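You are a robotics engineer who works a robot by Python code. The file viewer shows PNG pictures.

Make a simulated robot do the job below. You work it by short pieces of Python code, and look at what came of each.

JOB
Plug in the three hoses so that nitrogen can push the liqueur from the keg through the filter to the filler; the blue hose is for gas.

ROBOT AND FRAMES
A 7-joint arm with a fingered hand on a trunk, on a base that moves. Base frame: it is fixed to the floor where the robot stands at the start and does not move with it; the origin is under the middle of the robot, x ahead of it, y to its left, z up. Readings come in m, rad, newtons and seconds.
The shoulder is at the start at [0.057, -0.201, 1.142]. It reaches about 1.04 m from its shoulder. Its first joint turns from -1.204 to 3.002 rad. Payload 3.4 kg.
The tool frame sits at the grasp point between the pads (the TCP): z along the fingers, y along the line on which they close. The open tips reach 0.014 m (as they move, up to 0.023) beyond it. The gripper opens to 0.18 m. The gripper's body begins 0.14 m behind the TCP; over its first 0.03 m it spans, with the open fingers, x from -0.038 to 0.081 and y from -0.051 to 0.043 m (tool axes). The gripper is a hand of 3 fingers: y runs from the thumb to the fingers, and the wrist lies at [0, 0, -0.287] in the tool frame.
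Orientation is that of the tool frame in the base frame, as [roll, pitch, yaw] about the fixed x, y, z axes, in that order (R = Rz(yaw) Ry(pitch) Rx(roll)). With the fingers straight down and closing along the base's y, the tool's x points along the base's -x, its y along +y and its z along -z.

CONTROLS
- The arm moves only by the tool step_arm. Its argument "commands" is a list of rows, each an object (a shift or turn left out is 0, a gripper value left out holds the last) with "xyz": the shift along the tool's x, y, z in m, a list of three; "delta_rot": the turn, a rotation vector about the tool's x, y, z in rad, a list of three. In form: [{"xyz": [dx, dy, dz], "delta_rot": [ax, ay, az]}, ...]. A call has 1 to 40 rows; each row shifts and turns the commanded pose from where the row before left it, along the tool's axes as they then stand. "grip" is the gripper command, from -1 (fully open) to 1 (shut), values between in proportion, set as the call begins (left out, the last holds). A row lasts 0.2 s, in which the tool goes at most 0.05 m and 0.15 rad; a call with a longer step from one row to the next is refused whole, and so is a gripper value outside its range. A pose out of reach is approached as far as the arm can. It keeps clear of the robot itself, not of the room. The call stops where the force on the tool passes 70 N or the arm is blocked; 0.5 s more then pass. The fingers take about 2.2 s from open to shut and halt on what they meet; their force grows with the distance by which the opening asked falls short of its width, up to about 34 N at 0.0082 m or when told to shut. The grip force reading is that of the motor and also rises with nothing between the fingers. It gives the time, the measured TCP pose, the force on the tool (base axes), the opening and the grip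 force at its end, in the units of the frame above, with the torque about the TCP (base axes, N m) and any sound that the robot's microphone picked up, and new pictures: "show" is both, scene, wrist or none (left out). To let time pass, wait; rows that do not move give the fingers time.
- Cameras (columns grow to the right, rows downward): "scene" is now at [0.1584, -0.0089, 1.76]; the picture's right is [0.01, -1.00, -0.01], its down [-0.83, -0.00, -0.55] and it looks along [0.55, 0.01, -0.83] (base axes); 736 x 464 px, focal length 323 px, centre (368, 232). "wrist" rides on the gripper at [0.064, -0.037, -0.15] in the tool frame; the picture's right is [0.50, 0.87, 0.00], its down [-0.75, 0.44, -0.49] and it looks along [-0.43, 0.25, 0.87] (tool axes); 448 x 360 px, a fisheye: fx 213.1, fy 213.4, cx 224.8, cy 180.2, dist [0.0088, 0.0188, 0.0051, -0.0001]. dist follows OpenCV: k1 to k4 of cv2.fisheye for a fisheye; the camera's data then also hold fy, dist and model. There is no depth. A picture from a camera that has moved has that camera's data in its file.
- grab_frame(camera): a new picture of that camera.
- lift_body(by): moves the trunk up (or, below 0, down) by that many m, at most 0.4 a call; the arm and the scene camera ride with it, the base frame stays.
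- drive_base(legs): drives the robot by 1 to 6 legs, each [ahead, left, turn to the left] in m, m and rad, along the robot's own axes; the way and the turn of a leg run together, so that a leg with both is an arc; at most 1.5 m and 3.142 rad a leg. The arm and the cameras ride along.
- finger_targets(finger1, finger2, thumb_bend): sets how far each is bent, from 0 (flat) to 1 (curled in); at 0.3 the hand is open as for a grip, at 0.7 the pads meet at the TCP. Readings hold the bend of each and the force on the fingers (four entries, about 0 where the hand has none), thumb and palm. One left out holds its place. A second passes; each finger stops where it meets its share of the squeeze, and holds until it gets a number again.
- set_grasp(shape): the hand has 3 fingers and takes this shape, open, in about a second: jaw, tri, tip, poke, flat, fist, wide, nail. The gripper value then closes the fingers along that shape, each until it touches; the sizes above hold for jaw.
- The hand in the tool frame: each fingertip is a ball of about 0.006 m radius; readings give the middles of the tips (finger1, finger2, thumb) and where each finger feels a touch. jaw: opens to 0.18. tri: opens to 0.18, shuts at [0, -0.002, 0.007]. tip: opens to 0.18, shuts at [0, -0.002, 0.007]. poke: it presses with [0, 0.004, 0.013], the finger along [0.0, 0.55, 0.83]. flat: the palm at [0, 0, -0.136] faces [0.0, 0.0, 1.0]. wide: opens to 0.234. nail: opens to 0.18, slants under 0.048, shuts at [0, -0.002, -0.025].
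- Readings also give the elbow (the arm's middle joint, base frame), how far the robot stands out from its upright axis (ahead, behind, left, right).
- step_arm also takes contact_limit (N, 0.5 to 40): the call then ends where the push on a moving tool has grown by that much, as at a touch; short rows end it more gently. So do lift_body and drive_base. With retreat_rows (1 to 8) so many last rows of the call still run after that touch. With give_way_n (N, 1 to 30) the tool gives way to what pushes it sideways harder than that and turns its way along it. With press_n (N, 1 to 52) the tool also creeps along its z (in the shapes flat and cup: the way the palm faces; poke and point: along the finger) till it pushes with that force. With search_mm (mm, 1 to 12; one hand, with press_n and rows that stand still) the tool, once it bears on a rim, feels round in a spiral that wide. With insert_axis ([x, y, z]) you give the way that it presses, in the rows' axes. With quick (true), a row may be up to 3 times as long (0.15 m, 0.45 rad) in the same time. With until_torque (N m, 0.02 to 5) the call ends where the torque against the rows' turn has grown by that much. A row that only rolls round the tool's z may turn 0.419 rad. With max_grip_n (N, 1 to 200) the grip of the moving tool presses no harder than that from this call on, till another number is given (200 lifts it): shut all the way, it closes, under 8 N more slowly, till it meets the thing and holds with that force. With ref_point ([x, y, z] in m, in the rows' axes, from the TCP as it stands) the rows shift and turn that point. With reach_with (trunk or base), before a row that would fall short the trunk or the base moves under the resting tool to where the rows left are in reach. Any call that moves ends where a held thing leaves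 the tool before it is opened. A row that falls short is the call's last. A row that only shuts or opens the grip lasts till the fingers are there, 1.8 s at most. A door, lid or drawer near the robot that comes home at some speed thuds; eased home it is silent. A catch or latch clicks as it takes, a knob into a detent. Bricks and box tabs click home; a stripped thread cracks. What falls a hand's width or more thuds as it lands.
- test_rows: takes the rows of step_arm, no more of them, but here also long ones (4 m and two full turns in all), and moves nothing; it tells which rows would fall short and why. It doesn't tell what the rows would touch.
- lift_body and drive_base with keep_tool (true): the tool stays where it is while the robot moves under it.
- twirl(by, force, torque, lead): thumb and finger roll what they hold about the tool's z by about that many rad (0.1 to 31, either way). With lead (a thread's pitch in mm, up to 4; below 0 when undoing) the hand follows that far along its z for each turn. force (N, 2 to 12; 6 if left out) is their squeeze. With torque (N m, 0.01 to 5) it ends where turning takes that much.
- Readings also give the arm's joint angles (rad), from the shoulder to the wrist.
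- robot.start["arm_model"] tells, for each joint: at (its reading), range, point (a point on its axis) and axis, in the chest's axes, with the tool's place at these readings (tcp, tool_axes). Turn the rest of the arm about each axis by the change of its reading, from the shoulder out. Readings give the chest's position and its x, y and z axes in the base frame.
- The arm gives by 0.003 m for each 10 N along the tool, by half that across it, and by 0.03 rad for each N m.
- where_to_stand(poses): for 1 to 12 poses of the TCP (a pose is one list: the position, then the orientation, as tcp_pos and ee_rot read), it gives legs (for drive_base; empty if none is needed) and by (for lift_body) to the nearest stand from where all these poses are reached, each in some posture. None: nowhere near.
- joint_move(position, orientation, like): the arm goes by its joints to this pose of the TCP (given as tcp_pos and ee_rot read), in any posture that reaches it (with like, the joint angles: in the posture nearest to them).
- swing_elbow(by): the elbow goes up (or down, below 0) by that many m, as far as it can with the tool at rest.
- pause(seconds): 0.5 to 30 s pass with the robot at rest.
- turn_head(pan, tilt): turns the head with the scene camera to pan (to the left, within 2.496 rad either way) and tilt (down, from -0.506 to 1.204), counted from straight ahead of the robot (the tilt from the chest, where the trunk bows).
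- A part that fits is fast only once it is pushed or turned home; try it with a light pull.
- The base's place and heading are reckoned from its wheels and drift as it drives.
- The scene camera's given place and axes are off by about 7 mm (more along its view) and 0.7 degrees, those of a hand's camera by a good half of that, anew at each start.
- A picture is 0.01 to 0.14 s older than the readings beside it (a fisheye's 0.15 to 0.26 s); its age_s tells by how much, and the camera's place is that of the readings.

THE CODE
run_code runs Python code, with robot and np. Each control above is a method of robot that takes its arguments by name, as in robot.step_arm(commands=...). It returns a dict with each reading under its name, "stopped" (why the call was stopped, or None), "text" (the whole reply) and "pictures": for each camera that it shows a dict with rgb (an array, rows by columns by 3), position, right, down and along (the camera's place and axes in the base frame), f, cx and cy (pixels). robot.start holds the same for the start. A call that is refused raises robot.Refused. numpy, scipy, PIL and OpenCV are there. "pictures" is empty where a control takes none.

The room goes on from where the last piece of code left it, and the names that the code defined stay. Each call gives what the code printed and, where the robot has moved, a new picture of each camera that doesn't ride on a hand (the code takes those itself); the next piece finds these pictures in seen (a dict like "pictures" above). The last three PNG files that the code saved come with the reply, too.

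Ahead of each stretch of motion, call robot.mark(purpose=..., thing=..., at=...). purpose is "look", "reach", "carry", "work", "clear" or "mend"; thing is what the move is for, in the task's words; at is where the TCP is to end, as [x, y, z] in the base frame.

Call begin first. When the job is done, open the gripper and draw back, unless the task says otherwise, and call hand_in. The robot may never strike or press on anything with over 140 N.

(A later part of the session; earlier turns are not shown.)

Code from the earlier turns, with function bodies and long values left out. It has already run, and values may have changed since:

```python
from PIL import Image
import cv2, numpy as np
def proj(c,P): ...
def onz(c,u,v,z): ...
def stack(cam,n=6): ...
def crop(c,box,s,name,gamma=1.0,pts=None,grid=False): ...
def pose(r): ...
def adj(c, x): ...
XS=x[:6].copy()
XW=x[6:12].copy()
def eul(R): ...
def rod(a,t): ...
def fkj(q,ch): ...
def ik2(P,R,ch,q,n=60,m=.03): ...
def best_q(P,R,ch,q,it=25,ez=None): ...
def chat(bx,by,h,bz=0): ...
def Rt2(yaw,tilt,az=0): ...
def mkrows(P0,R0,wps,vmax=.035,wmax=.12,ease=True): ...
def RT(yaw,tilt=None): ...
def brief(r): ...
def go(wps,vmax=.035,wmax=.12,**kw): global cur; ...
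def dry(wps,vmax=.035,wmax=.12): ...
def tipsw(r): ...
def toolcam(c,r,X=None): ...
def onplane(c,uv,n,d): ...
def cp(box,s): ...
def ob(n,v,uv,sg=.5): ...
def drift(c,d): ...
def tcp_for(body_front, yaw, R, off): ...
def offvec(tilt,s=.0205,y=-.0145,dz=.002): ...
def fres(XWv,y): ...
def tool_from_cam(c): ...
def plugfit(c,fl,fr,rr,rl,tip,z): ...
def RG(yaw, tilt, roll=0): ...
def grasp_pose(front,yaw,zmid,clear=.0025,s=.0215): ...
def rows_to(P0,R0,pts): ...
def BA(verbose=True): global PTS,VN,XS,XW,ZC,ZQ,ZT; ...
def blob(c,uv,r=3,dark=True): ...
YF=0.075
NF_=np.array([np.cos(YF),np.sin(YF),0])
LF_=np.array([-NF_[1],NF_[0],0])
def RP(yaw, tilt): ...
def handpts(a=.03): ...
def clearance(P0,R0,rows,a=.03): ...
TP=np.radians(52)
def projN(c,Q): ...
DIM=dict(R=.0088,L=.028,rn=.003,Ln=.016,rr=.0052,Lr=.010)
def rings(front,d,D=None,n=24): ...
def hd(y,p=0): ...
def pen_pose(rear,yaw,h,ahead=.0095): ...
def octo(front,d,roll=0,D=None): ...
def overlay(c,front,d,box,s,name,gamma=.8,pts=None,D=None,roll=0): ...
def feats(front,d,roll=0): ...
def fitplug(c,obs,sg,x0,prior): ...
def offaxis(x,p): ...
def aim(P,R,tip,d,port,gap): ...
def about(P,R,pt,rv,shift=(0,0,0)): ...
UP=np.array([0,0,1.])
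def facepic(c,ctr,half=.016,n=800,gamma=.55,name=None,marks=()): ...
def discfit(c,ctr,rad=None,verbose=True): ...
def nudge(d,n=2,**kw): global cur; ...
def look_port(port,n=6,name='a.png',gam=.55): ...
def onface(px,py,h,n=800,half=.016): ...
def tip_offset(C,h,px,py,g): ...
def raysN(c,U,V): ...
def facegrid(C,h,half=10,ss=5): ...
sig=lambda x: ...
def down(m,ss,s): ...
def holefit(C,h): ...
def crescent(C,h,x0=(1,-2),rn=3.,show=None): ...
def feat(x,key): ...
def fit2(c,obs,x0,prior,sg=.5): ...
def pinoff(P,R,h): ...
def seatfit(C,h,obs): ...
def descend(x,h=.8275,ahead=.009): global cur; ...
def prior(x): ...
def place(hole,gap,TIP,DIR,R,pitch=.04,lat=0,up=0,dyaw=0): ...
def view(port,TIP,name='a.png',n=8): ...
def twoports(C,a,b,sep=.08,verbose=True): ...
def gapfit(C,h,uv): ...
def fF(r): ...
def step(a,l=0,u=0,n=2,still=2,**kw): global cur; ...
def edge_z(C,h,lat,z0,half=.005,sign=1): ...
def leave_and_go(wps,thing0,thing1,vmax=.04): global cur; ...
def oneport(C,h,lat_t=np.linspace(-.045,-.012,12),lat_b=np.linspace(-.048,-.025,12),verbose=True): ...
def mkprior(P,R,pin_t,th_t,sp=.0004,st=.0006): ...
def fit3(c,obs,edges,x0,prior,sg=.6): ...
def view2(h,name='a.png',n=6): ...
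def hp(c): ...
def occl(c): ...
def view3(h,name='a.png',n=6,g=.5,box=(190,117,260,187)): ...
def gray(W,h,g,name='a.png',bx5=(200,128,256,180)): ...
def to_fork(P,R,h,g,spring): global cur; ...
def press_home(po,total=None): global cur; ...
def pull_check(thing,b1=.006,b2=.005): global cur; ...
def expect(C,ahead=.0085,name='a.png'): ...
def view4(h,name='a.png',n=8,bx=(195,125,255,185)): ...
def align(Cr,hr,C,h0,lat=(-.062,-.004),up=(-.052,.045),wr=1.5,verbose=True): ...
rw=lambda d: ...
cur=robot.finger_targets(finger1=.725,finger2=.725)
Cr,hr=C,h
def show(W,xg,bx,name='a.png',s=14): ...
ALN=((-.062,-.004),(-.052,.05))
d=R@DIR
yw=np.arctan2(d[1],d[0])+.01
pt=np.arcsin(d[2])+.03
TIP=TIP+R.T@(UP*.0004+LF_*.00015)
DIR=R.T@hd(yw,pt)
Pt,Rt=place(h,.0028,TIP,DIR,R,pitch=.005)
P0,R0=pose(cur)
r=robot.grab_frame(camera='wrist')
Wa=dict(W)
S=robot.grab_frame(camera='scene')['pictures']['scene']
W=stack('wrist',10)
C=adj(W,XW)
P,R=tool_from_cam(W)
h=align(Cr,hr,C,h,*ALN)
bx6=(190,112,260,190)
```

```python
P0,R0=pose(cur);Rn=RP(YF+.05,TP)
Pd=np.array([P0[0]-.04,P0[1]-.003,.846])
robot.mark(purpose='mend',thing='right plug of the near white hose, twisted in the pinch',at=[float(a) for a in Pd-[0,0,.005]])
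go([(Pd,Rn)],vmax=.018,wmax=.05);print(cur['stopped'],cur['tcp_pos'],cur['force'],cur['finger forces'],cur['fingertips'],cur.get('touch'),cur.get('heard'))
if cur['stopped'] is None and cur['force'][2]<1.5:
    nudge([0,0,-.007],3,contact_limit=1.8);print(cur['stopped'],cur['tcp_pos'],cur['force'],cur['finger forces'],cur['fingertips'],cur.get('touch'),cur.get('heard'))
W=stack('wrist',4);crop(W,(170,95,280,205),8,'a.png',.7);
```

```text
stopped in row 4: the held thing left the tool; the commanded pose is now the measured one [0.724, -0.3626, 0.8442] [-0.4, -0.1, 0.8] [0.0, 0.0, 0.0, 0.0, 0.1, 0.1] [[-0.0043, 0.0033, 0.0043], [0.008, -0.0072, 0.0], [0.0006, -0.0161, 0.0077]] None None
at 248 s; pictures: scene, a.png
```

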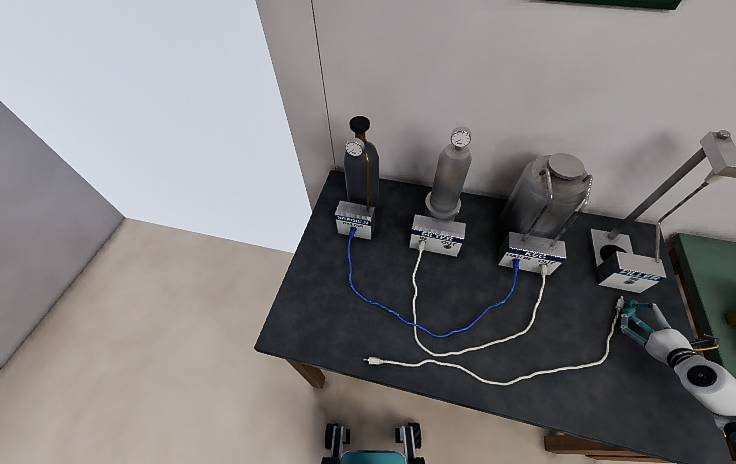

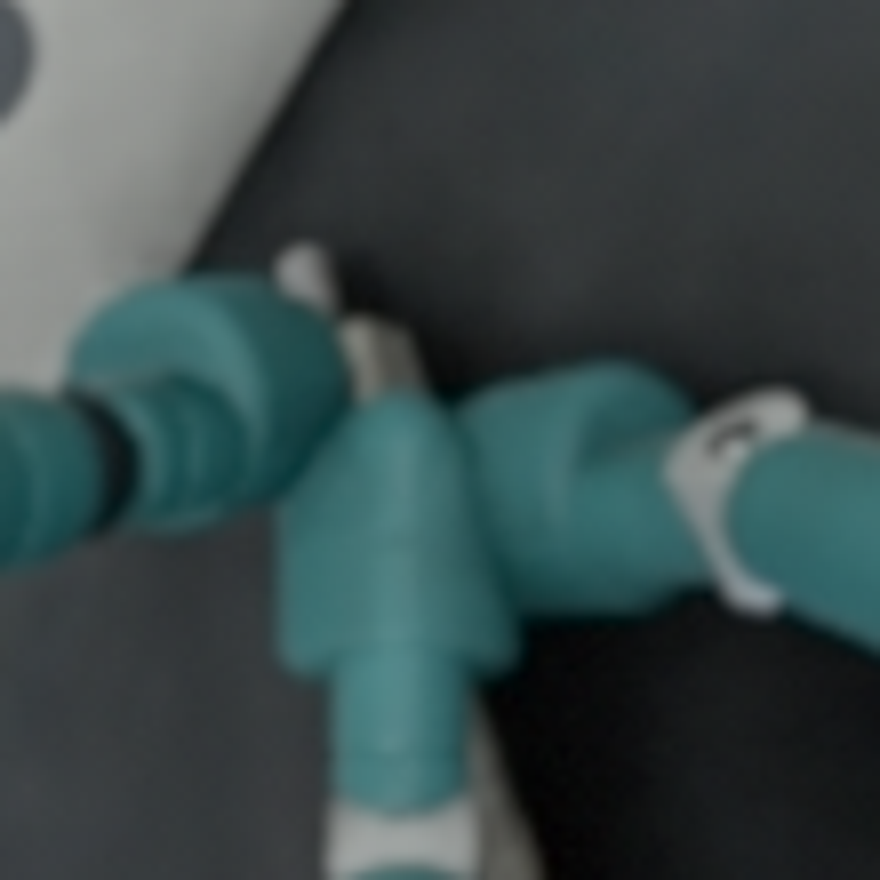

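```python
S=stack('scene',6);CS=adj(S,XS);bs=(595,280,655,340);crop(S,bs,15,'a.png',.8);brief(cur)
```

```text
stopped stopped in row 4: the held thing left the tool; the commanded pose is now the measured one
t 248.2
tcp_pos [0.724, -0.3626, 0.8442]
ee_rot [-2.235, -0.002, -1.45]
force [-0.4, -0.1, 0.8]
torque [-0.02, 0.02, 0.0]
finger_gap 0.005
gripper_force 0.1
bend [0.73, 0.75, 0.67]
finger forces [0.0, 0.0, 0.0, 0.0, 0.1, 0.1]
fingertips [[-0.0043, 0.0033, 0.0043], [0.008, -0.0072, 0.0], [0.0006, -0.0161, 0.0077]]
joint angles [1.897, 1.984, -2.035, 1.513, -1.164, 0.436, -0.599]
elbow [0.1473, -0.3621, 1.1028]
joints allow a turn about the tool's z of [5.934, -2.443]
stopped in row 4 the held thing left the tool; the commanded pose is now the measured one
at 248 s; pictures: a.png
```

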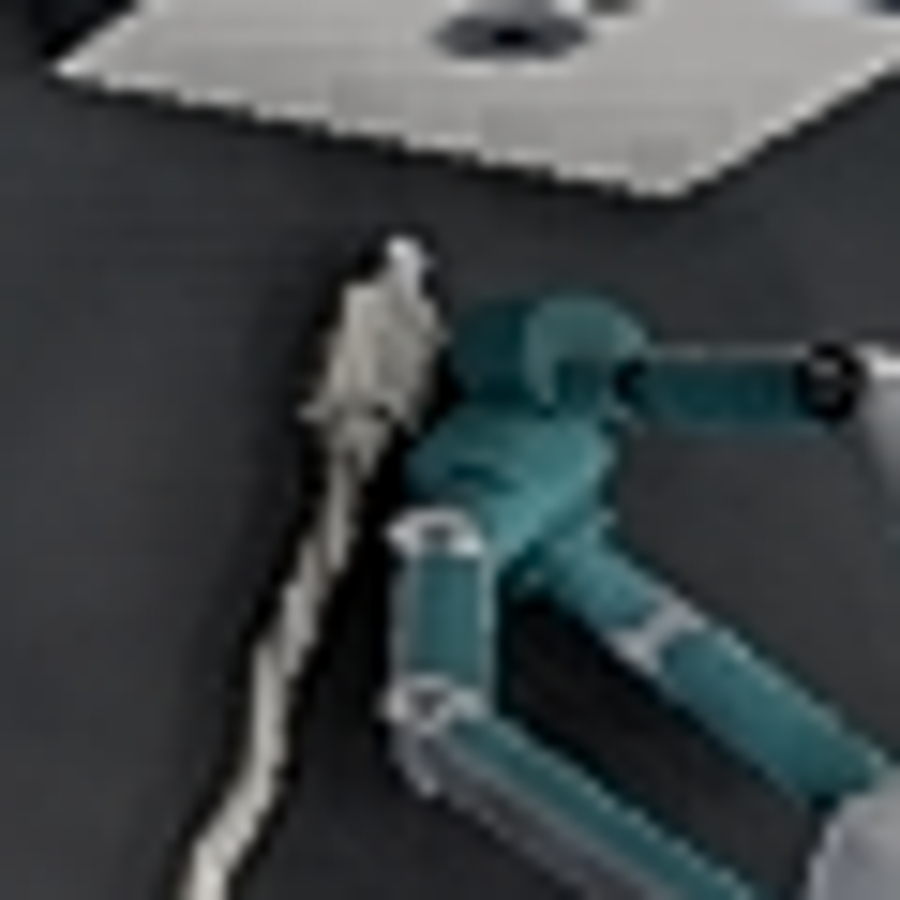

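```python
k15=cp(bs,15)
fa=onz(CS,*k15(392,305),.829);ra=onz(CS,*k15(362,412),.829);ta=onz(CS,*k15(408,245),.829);hz=onz(CS,*k15(335,500),.826)
print(fa,ra,ta,np.arctan2(*(fa-ra)[1::-1]),np.arctan2(*(ta-ra)[1::-1]),np.arctan2(*(ta-hz)[1::-1]),np.linalg.norm(fa-ra))
cA=.5*(fa+ra);yA=np.arctan2(*(ta-ra)[1::-1]);rearA=cA-.014*hd(yA)
Pg,Rg=pen_pose(rearA,yA,.8275,.0085);P0,R0=pose(cur)
Ph=Pg+[0,0,.026]-.012*hd(yA)
rows=mkrows(P0,R0,[(P0+[0,0,.018],R0),(Ph,Rg)],.012,.08);tr=robot.test_rows(commands=rows)['text'];print(Ph,tr)
if 'every row is in reach' in tr:
    robot.mark(purpose='mend',thing='right plug of the near white hose, lying on the table',at=[float(a) for a in Pg])
    cur=robot.step_arm(commands=rows,grip=.69);brief(cur)
    W=stack('wrist',6);C=adj(W,XW);box=(200,115,290,205);crop(W,box,10,'a.png',.7)
```

```text
[ 0.7651 -0.3535  0.829 ] [ 0.7395 -0.3458  0.829 ] [ 0.7797 -0.3578  0.829 ] -0.2927300993014001 -0.28955145596540444 -0.2756997509087011 0.026748230024486678
[ 0.7349 -0.3445  0.8653] every row is in reach
fingertips at the last pose, as now bent (base frame): [[0.739, -0.339, 0.86], [0.738, -0.353, 0.871], [0.752, -0.349, 0.873]]
stopped None
t 250.9
tcp_pos [0.7358, -0.3447, 0.866]
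ee_rot [-2.235, 0.0, -1.86]
force [-0.4, 0.3, 0.4]
torque [0.02, -0.02, 0.0]
finger_gap 0.0267
gripper_force 0.1
bend [0.64, 0.64, 0.64]
finger forces [0.0, 0.0, 0.0, 0.0, 0.0, 0.1]
fingertips [[0.0168, 0.01, 0.0071], [-0.0177, 0.0108, 0.0081], [-0.0007, -0.0193, 0.0077]]
joint angles [1.627, 1.888, -1.656, 1.782, -2.227, 0.674, 0.848]
elbow [0.1799, -0.3639, 1.1415]
joints allow a turn about the tool's z of [2.793, -5.236]
at 251 s; pictures: scene, a.png
```

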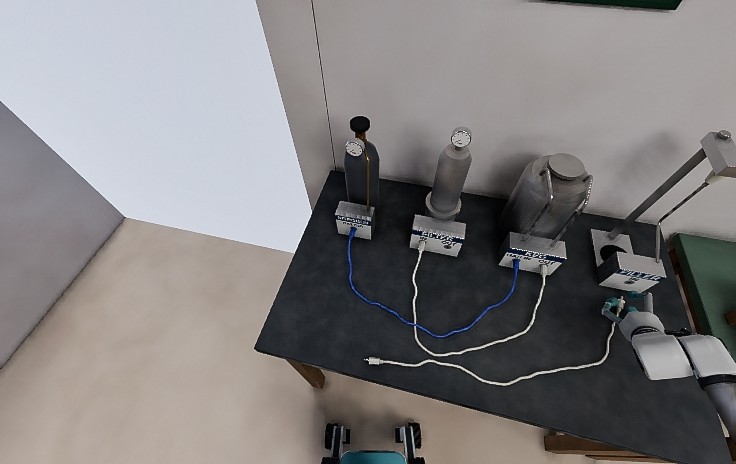

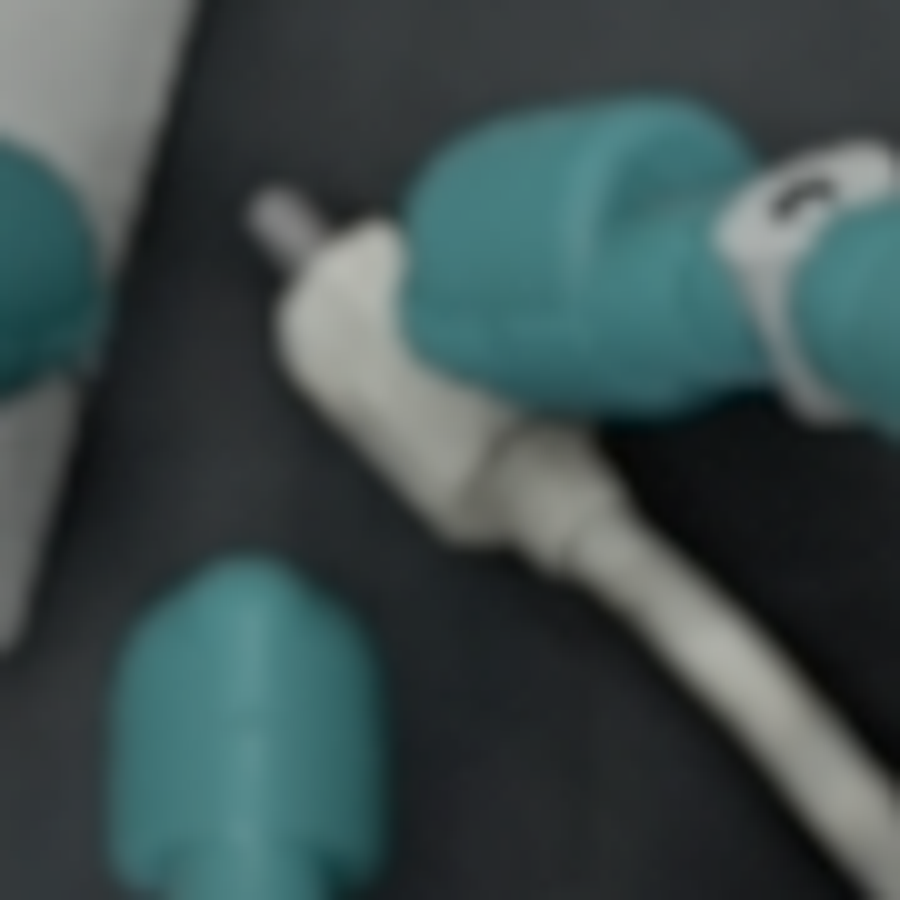

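```python
kk=cp(box,10)
obs={'tip':kk(272,212),'rear':kk(528,470),'rel':kk(595,537)}
x=fit2(C,obs,np.r_[cA+.014*hd(yA),yA,0,0],lambda x:[(x[2]-.8282)/.0003,x[4]/.01,x[5]/.01])
overlay(C,x[:3],hd(x[3],x[4]),np.array(box),10,'b.png',.7);print(feat(x,'rear'),rearA)
descend(x,.8265,.0095);brief(cur);print(tipsw(cur))
W=stack('wrist',6);C=adj(W,XW);box=(180,108,270,198);P,R=tool_from_cam(W);C0=W;expect(C,.0095)
```

```text
plug [ 0.7651 -0.3559  0.8282 -0.2885  0.0014  0.    ] sd [0.0131 0.0092 0.01  ] res [ 0.2  0.2 -0.1 -0.3 -0.1  0.1  0.   0.1  0. ]
[ 0.7382 -0.348   0.8282] [ 0.7389 -0.3456  0.829 ]
stopped None
t 253.0
tcp_pos [0.7472, -0.349, 0.8375]
ee_rot [-2.235, 0.0, -1.86]
force [0.1, -0.6, 2.0]
torque [0.0, 0.0, 0.03]
finger_gap 0.0267
gripper_force 0.2
bend [0.64, 0.64, 0.64]
finger forces [1.0, 1.0, 0.1, 0.0, 0.0, 0.1]
fingertips [[0.0166, 0.0087, 0.0079], [-0.0178, 0.0095, 0.0065], [-0.0007, -0.0193, 0.0077]]
joint angles [1.609, 1.841, -1.709, 1.724, -2.274, 0.611, 0.904]
elbow [0.1988, -0.3631, 1.1399]
touch [[0.0154, 0.0123, 0.0138], [-0.016, 0.0117, 0.0148], None]
joints allow a turn about the tool's z of [2.793, -5.061]
[array([ 0.7433, -0.3652,  0.8258]), array([ 0.7516, -0.3317,  0.826 ]), array([ 0.7646, -0.3535,  0.848 ])]
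at 253 s; pictures: scene, b.png, a.png
```

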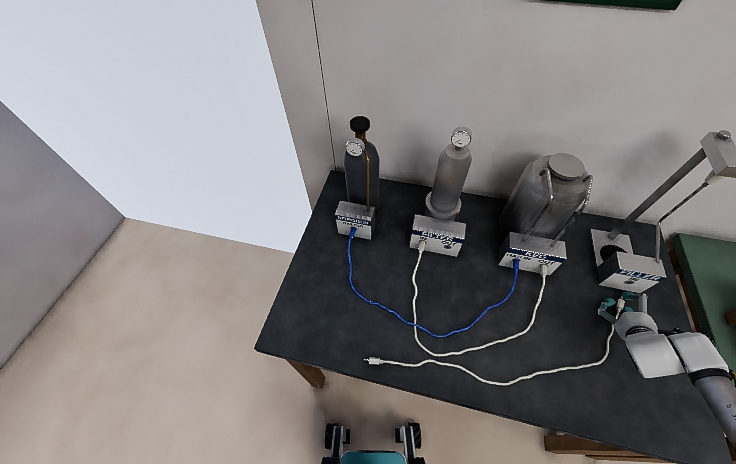

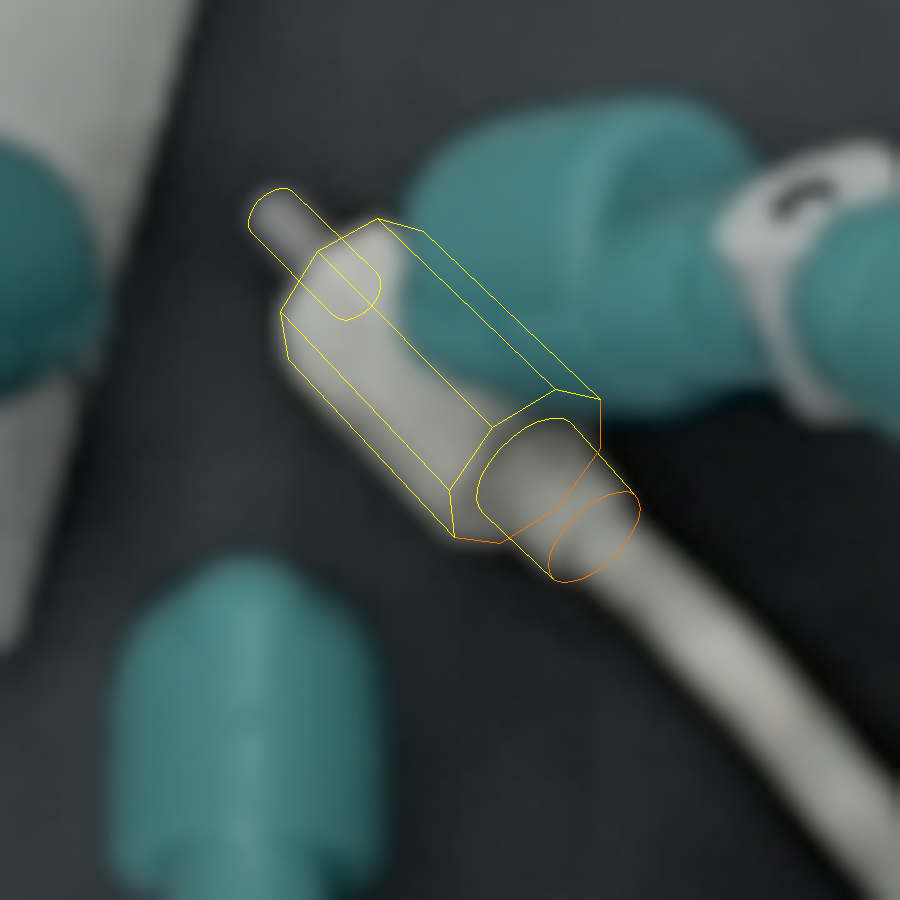

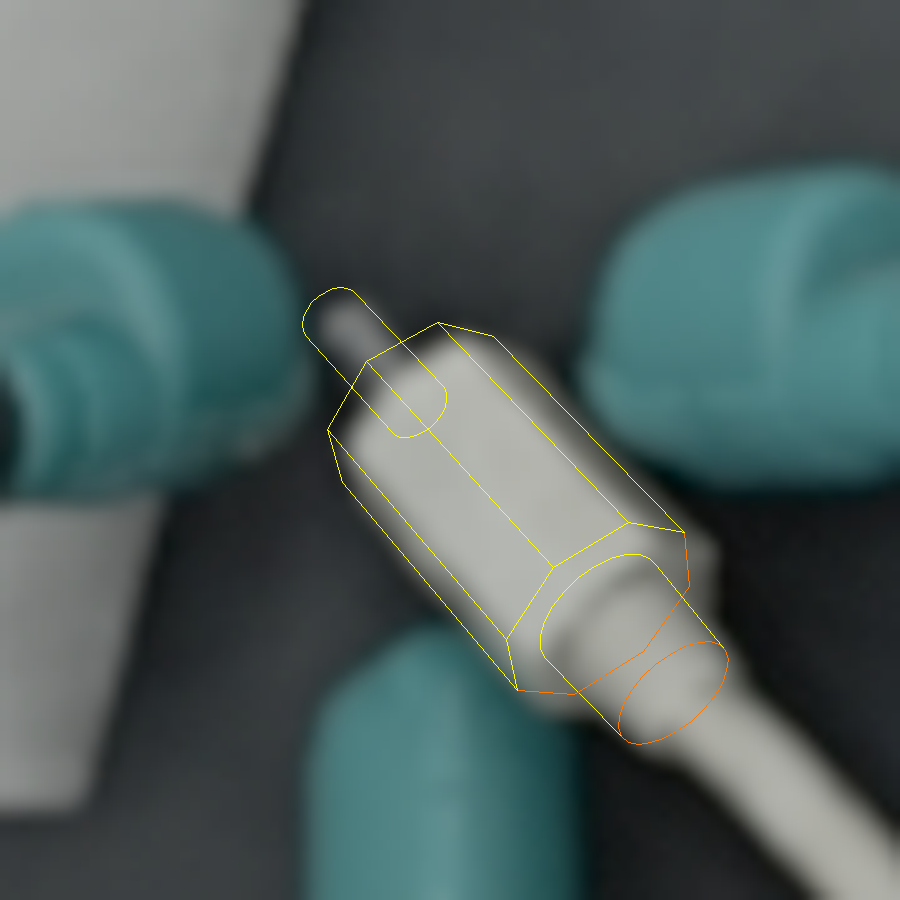

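```python
cur=robot.finger_targets(thumb_bend=.666)
cur=robot.finger_targets(finger1=.72,finger2=.72);print(fF(cur),cur['finger forces'],cur['fingertips'],cur.get('touch'))
W0=stack('wrist',2)
if min(cur['finger forces'][:2])>4:
    TIP=np.array([.001,-.0165,.033])
    Rt=RP(YF+.08,TP);Pt=np.array([.8085,-.356,.8693])-NF_*.015-Rt@TIP
    P0,R0=pose(cur)
    robot.mark(purpose='carry',thing='right plug of the near white hose to filler IN',at=[float(a) for a in Pt+NF_*.03])
    go([(P0+[0,-.002,.022],RP(-.15,TP)),(Pt,Rt)],vmax=.012,wmax=.07);print(cur['stopped'],fF(cur),cur['finger forces'],cur['fingertips'],cur.get('touch'),cur['t'])
    W=stack('wrist',4);box=(185,112,260,187)
    Image.fromarray(np.hstack([crop(W0,box,11,None,.7),crop(W,box,11,None,.7)])).save('a.png')
```

```text
[ 0.18 -0.1   0.92] [6.4, 6.3, 0.0, 0.0, 0.1, 0.0] [[0.0132, 0.0039, 0.0083], [-0.0115, 0.0035, 0.0085], [-0.0001, -0.0151, 0.0064]] [[0.0092, 0.0039, 0.0081], [-0.0086, 0.0038, 0.0088], None]
None [0.01 0.1  0.6 ] [6.8, 6.6, 0.1, 0.0, 0.3, 0.1] [[0.0121, 0.0054, 0.0078], [-0.0133, 0.0041, 0.0083], [-0.0001, -0.0151, 0.0064]] [[0.0087, 0.0046, 0.0079], [-0.0091, 0.004, 0.0079], [-0.0003, -0.0105, 0.0102]] 257.2
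at 258 s; pictures: scene, a.png
```

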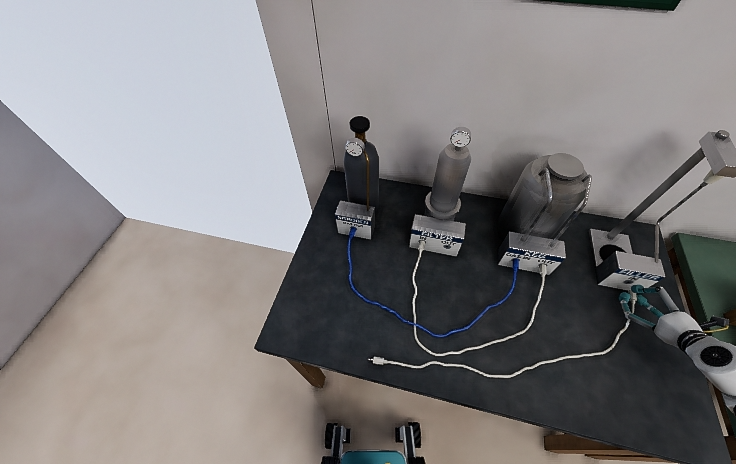

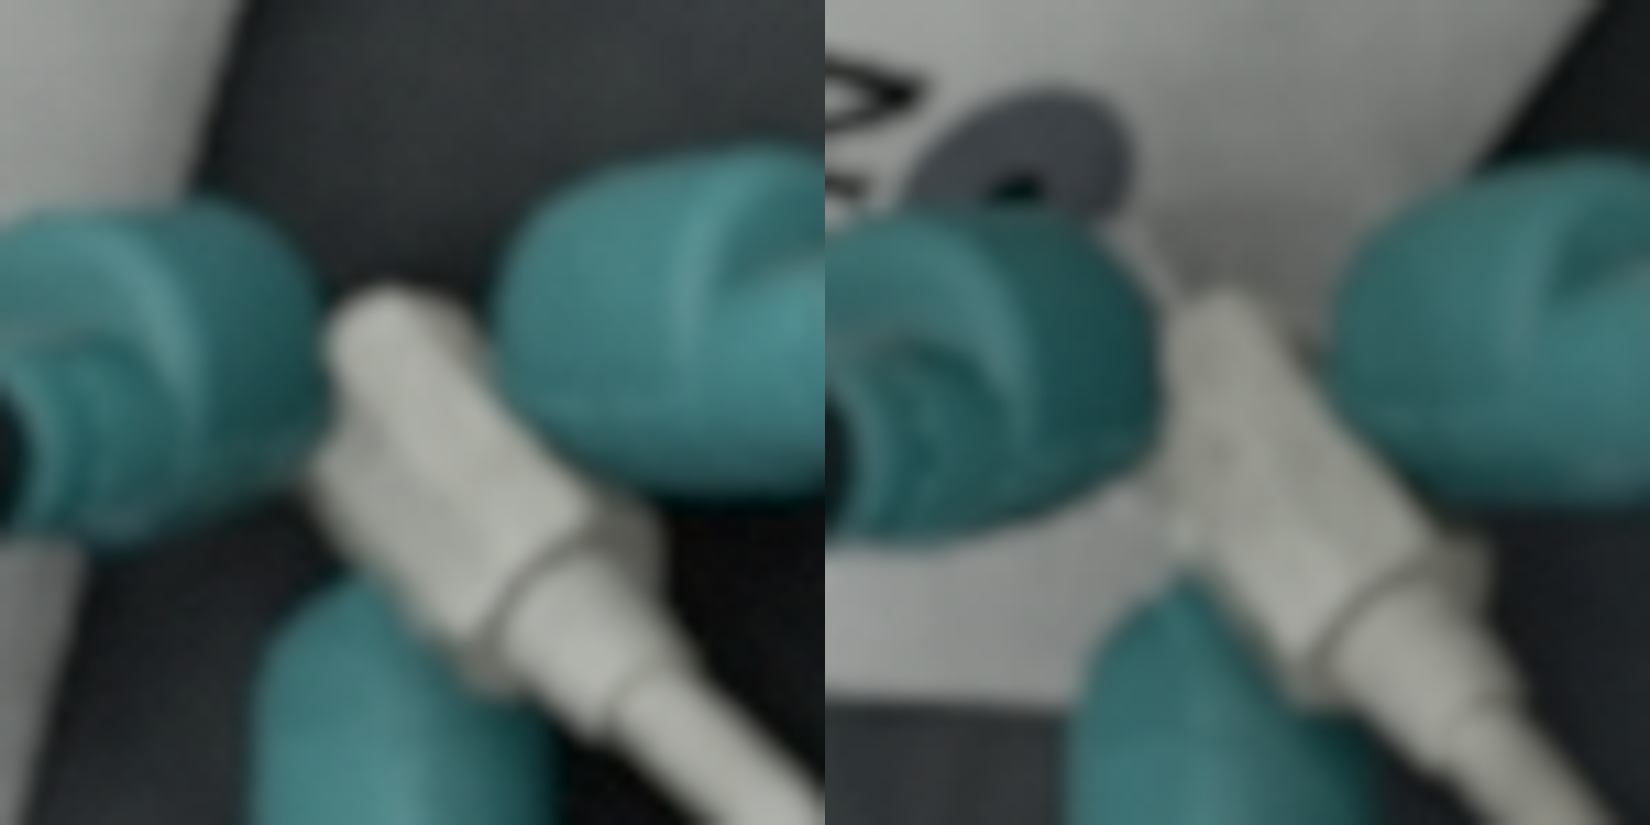

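```python
C=adj(W,XW);P,R=tool_from_cam(W);h=align(Cr,hr,C,np.array([.8085,-.356,.8693]),*ALN);kk=cp(box,11)
obs={'F0':kk(402,285),'B1':kk(530,585),'B2':kk(475,655),'B3':kk(478,700),'B0':kk(612,540),'B7':kk(665,547),'rear':kk(575,632),'rel':kk(648,718)}
edges=[(0,kk(470,365)),(0,kk(540,455))]
pr=mkprior(P,R,[-.0001,.0043,.008],[-.0002,-.0107,.0108])
d0=R@np.array([0,-.62,.78]);x0=np.r_[P+R@TIP-DIM['Ln']*d0,np.arctan2(d0[1],d0[0]),np.arcsin(d0[2]),0]
xg=fit3(C,obs,edges,x0,pr)
show(W,xg,(195,122,260,187),s=13)
print('tip in tool',R.T@(feat(xg,'tip')-P),'dir',R.T@hd(xg[3],xg[4]))
e=feat(xg,'tip')-h;print(e@NF_,e@LF_,e[2])
```

```text
align n 15116 rms 0.546 hole [ 0.8084 -0.3543  0.8705] rot [ 0.001   0.0003 -0.0002]
plug [ 0.7798 -0.3603  0.8708  0.0525  0.1013 -0.0424] res [-0.5 -0.3  0.1 -0.  -0.5  0.3 -0.6  1.1  0.3 -0.4  0.5 -0.5 -0.6 -1.
  0.5  1.1  0.2 -0.5 -0.2  0.6 -0.3]
tip in tool [ 0.003  -0.0178  0.0312] dir [ 0.0956 -0.6869  0.7204]
-0.013903555676838965 -0.004169253569300921 0.0019155180406316141
at 258 s; pictures: a.png
```

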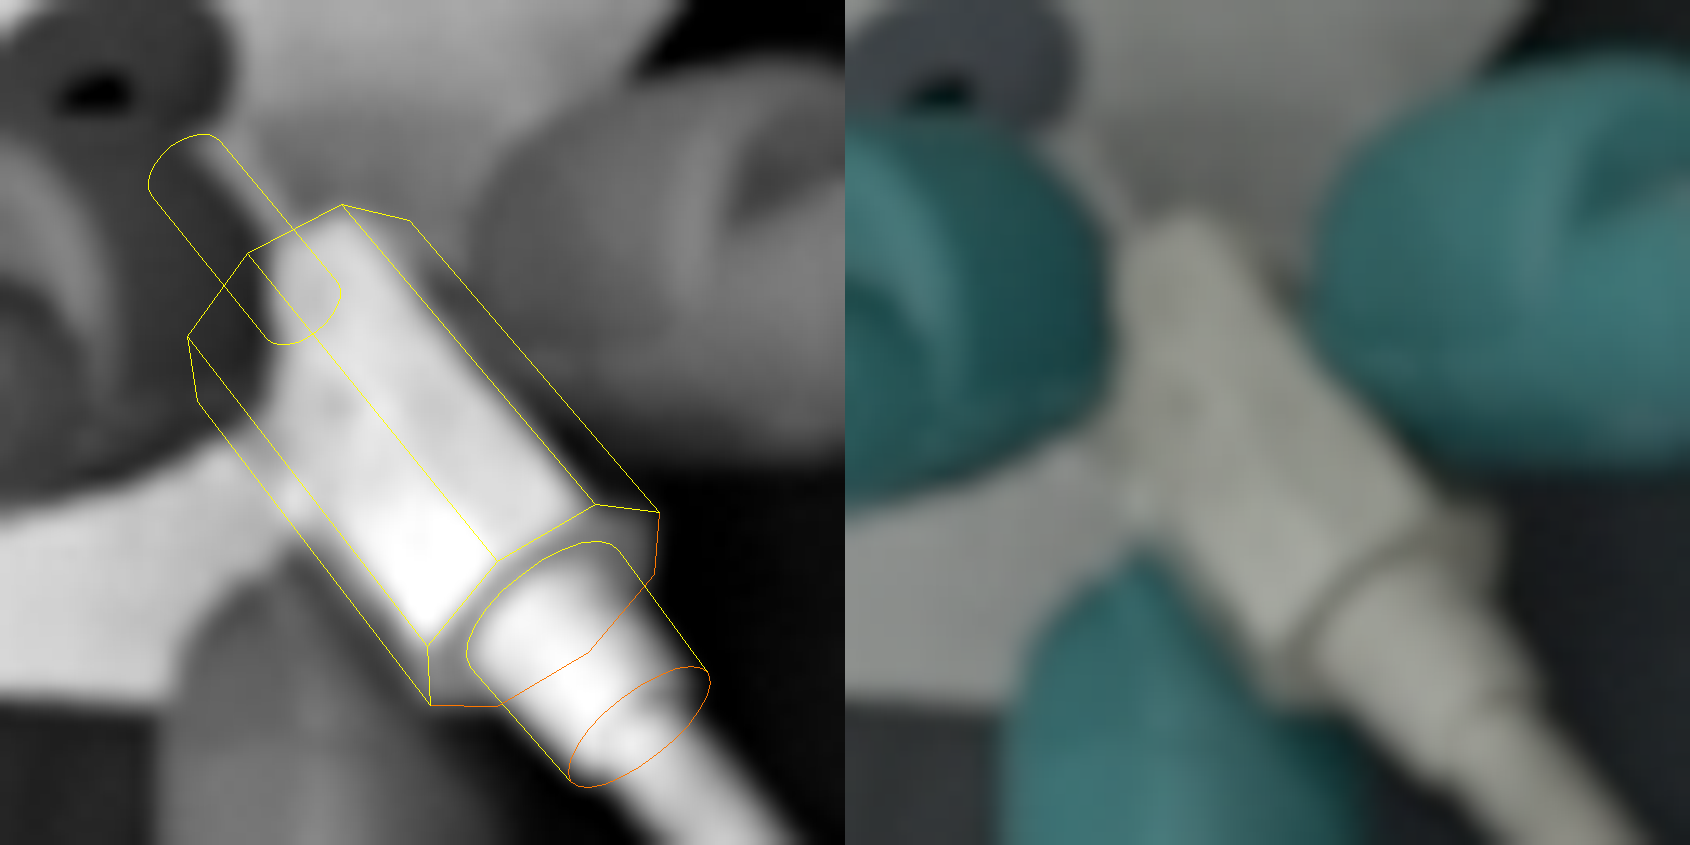

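```python
tipw=feat(xg,'tip');rv=tipw-C['position'];rv/=np.linalg.norm(rv)
TIP=R.T@(tipw+rv*.0006-P);DIR=R.T@hd(xg[3]+.006,xg[4]-.012);ROLL=xg[5]
Pt,Rt=place(h,.004,TIP,DIR,R,pitch=.005);P0,R0=pose(cur)
go([(P0+Pt-P,Rt@R.T@R0)],vmax=.005,wmax=.03);print(cur['stopped'],fF(cur),cur['finger forces'],cur['fingertips'],cur.get('touch'))
W,C,h,P,R=view4(h,n=4,bx=(195,122,257,184))
```

```text
None [ 0.32  0.28 -0.6 ] [6.8, 6.6, 0.0, 0.0, 0.3, 0.0] [[0.0121, 0.0054, 0.0078], [-0.0127, 0.0026, 0.0075], [-0.0001, -0.0151, 0.0064]] [[0.0074, 0.0043, 0.0076], [-0.009, 0.0048, 0.0081], [0.0001, -0.0112, 0.0109]]
align n 14534 rms 0.553 hole [ 0.8081 -0.3558  0.8697] rot [ 0.0008 -0.0001  0.0002]
tip off: along -3.1 left 1.1 up 0.3 mm
at 263 s; pictures: scene, a.png
```

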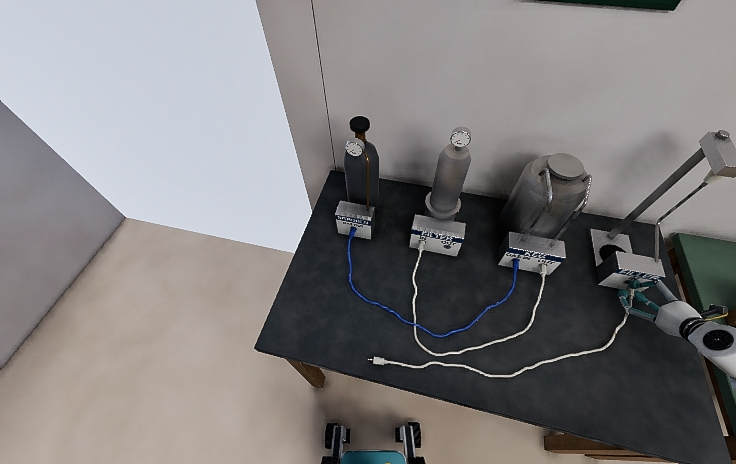

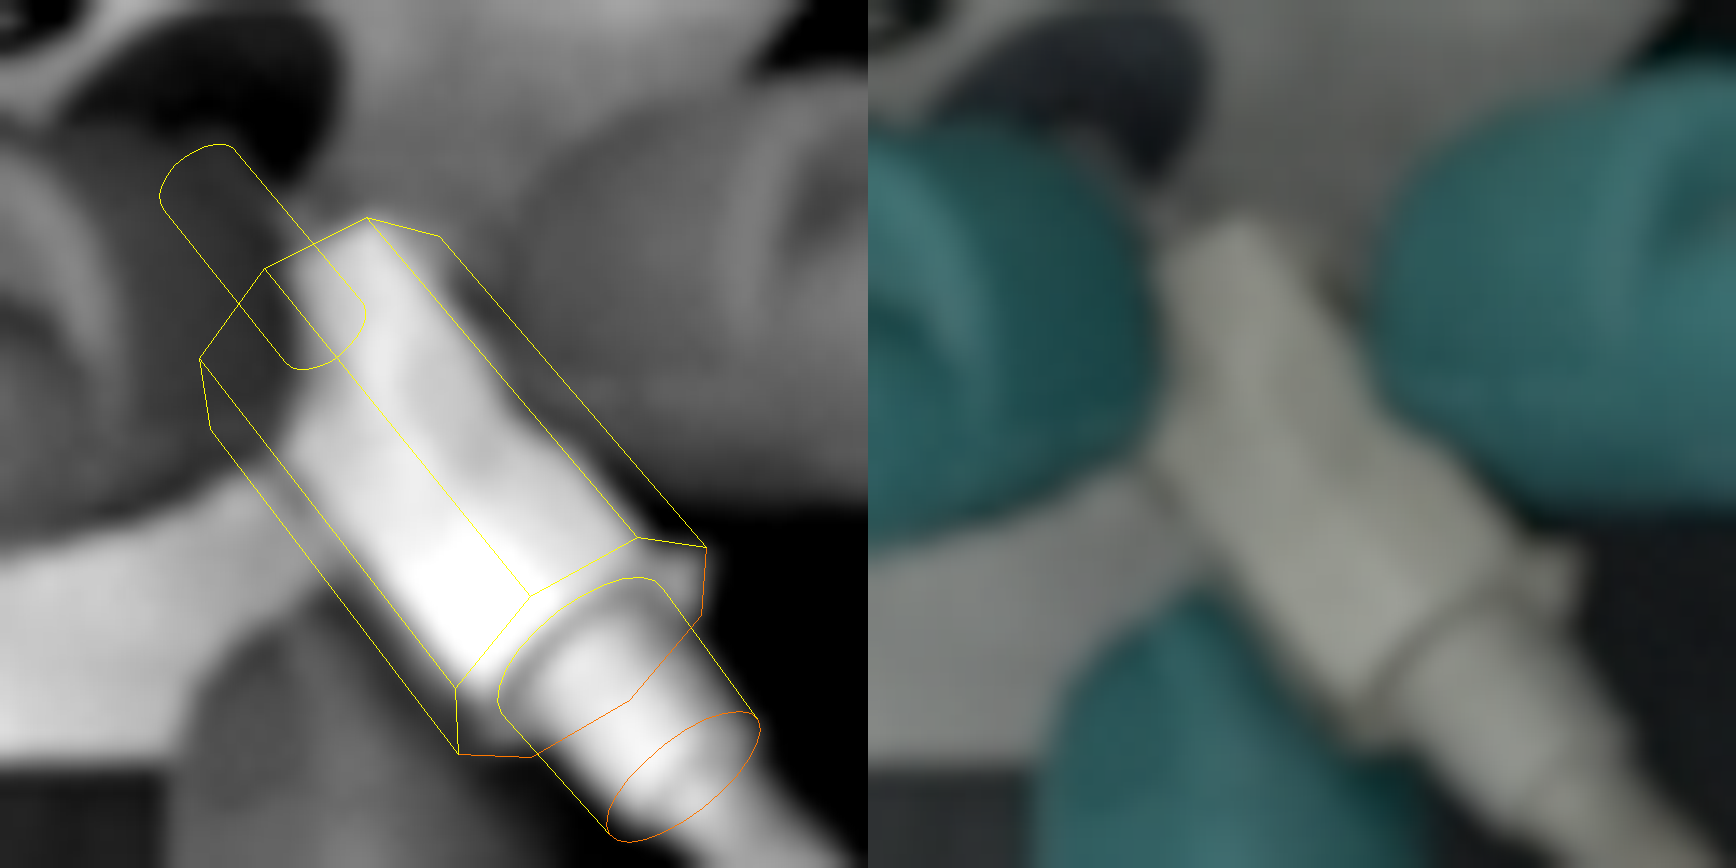

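```python
Rc=pose(cur)[1];rw=lambda d:{'xyz':[float(v) for v in Rc.T@d]}
robot.mark(purpose='work',thing='white hose plug into filler IN',at=[float(a) for a in pose(cur)[0]+NF_*.016])
rows=[rw(-LF_*.0013-UP*.0007),rw(0*UP)]+[rw(NF_*.0016-LF_*.00005)]*4+[rw(0*UP)]*2
cur=robot.step_arm(commands=rows);print(cur['stopped'],fF(cur),cur['finger forces'],cur['fingertips'])
W,C,h,P,R=view4(h,n=4,bx=(195,122,257,184));print(pinoff(P,R,h))
```

```text
None [-4.59  0.92 -0.28] [7.1, 7.6, 0.0, 0.1, 0.2, 0.0] [[0.0106, 0.0073, 0.0084], [-0.0139, 0.0041, 0.0081], [-0.0001, -0.0151, 0.0064]]
align n 14017 rms 0.613 hole [ 0.8071 -0.3561  0.87  ] rot [ 0.0005 -0.0004  0.0001]
tip off: along 0.1 left -1.2 up -0.5 mm
[-0.0333  0.0002 -0.0016]
at 265 s; pictures: scene, a.png
```

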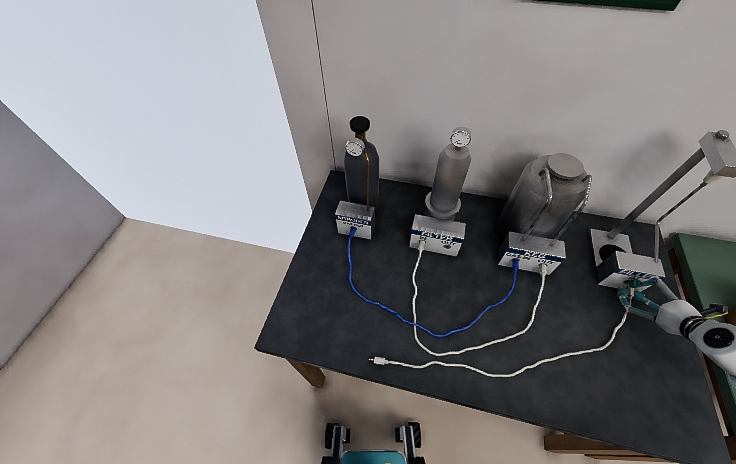

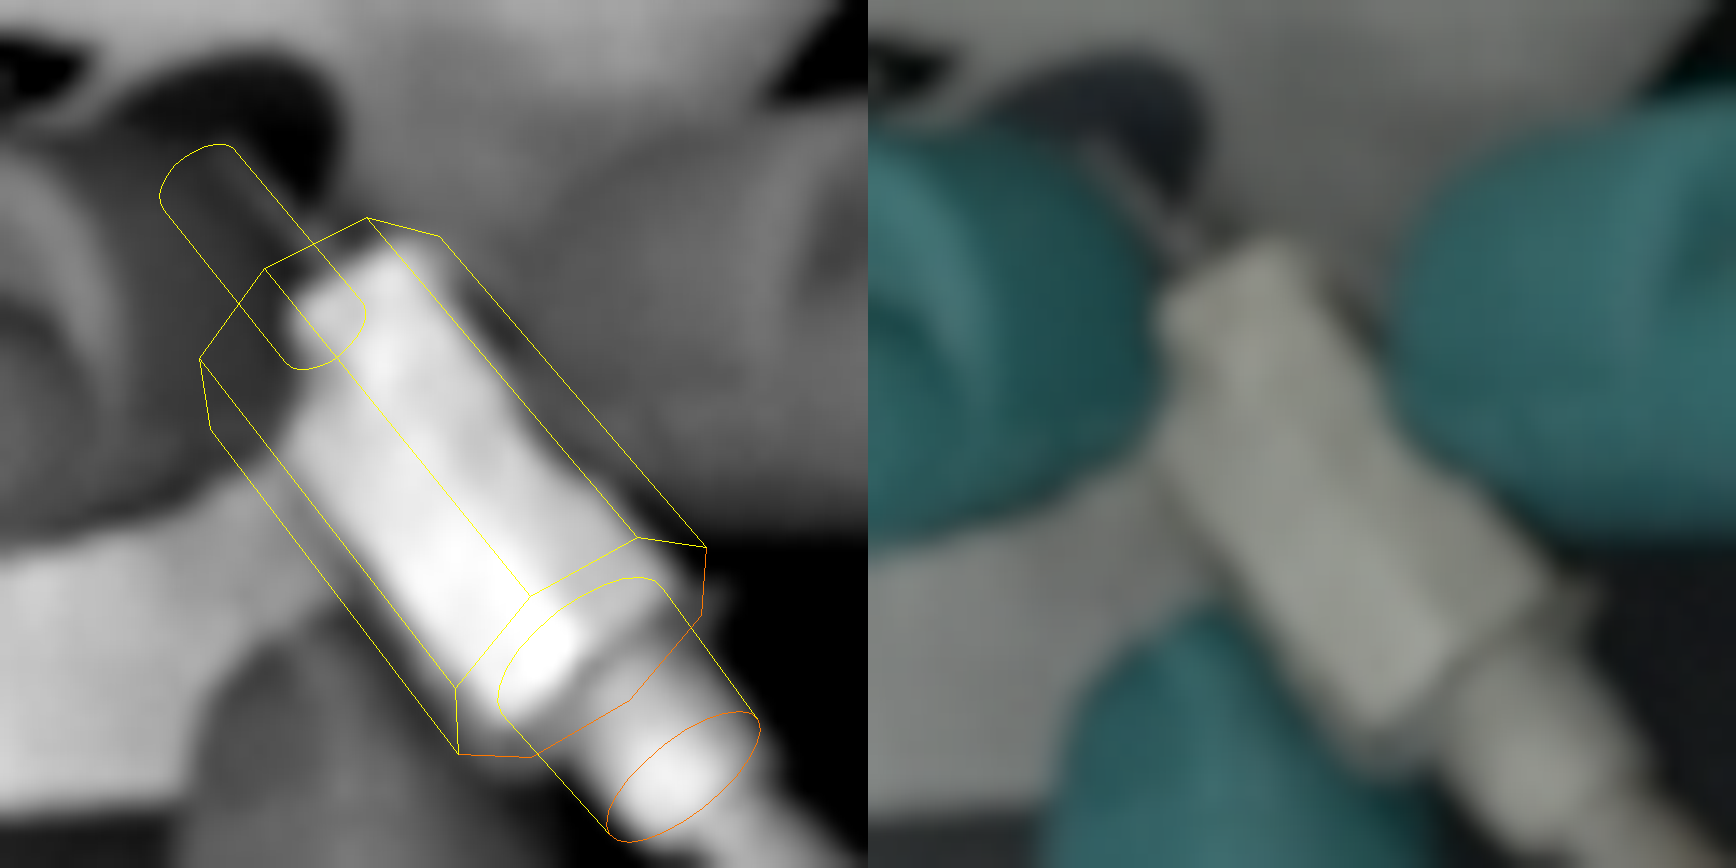

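```python
kk=cp((195,122,257,184),14)
obs={'F0':kk(400,235),'F1':kk(293,300),'B1':kk(572,648),'B2':kk(497,735),'B0':kk(683,583),'B7':kk(730,590),'rear':kk(622,700)}
edges=[(0,kk(470,340)),(0,kk(620,495))]
pr=mkprior(P,R,[-.0014,.0057,.0082],[-.0002,-.0107,.0108],st=.001)
d0=R@DIR;x0=np.r_[P+R@TIP-DIM['Ln']*d0,np.arctan2(d0[1],d0[0]),np.arcsin(d0[2]),0]
xg=fit3(C,obs,edges,x0,pr)
e=feat(xg,'tip')-h;print(e@NF_,e@LF_,e[2]);q=onplane(C,proj(C,feat(xg,'tip')),NF_,h@NF_);e=q-h;print('on face',e@LF_,e[2])
a=facepic(C,h,n=800,gamma=.45,marks=[q]);b=overlay(C,xg[:3],hd(xg[3],xg[4]),np.array((195,122,257,184)),800/62,None,.6,roll=xg[5],pts=[proj(C,h)])
Image.fromarray(np.hstack([a,b[:800]])).save('a.png');v=h-C['position'];print('ray',v@LF_/(v@NF_),v[2]/(v@NF_))
```

```text
plug [ 0.7903 -0.3586  0.8695  0.0274  0.099  -0.0913] res [-0.7  1.1  0.2 -0.5  0.9 -0.1  0.2 -0.1 -0.2  0.5  0.8  0.1 -1.1 -1.1
 -0.4  1.5 -0.9  0.8 -0.6]
-0.0017666174771958484 -0.0019462169076034993 0.0010593062895817296
on face -0.0008940779938347776 -0.0009920660545152948
ray 0.603174139453154 -1.1527455319125182
at 265 s; pictures: a.png
```

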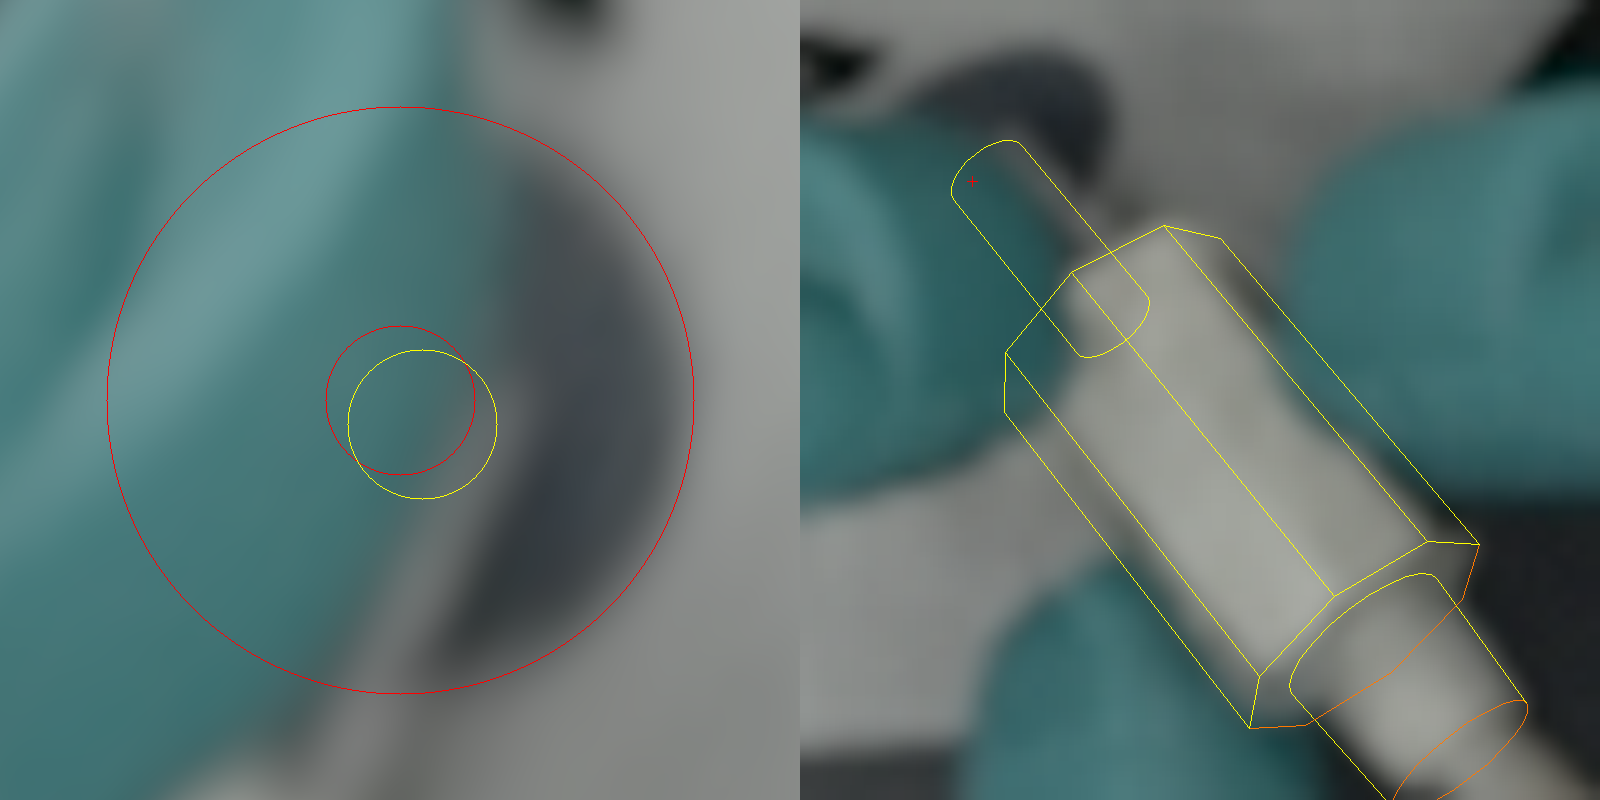

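```python
Rc=pose(cur)[1];rw=lambda d:{'xyz':[float(v) for v in Rc.T@d]}
rows=[rw(-NF_*.0028+LF_*.0004)]+[rw(LF_*.0008)]*3+[rw(0*UP)]*2
cur=robot.step_arm(commands=rows);print(cur['stopped'],fF(cur),cur['finger forces'],cur['fingertips'])
W,C,h,P,R=view4(h,n=4,bx=(195,122,257,184));print(pinoff(P,R,h))
a=facepic(C,h,n=800,gamma=.45);b=overlay(C,h-NF_*.016,NF_,np.array((195,122,257,184)),800/62,None,.6,roll=xg[5],pts=[proj(C,h)])
Image.fromarray(np.hstack([a,b[:800]])).save('a.png')
```

```text
None [-1.6  -0.55 -0.65] [7.1, 6.7, 0.0, 0.0, 0.1, 0.0] [[0.0106, 0.0063, 0.0077], [-0.0138, 0.0038, 0.0079], [-0.0001, -0.0151, 0.0064]]
align n 14345 rms 0.581 hole [ 0.808  -0.3557  0.8701] rot [0.0008 0.0002 0.    ]
tip off: along -0.2 left 0.8 up -0.1 mm
[-0.0334  0.0022 -0.0004]
at 267 s; pictures: scene, a.png
```

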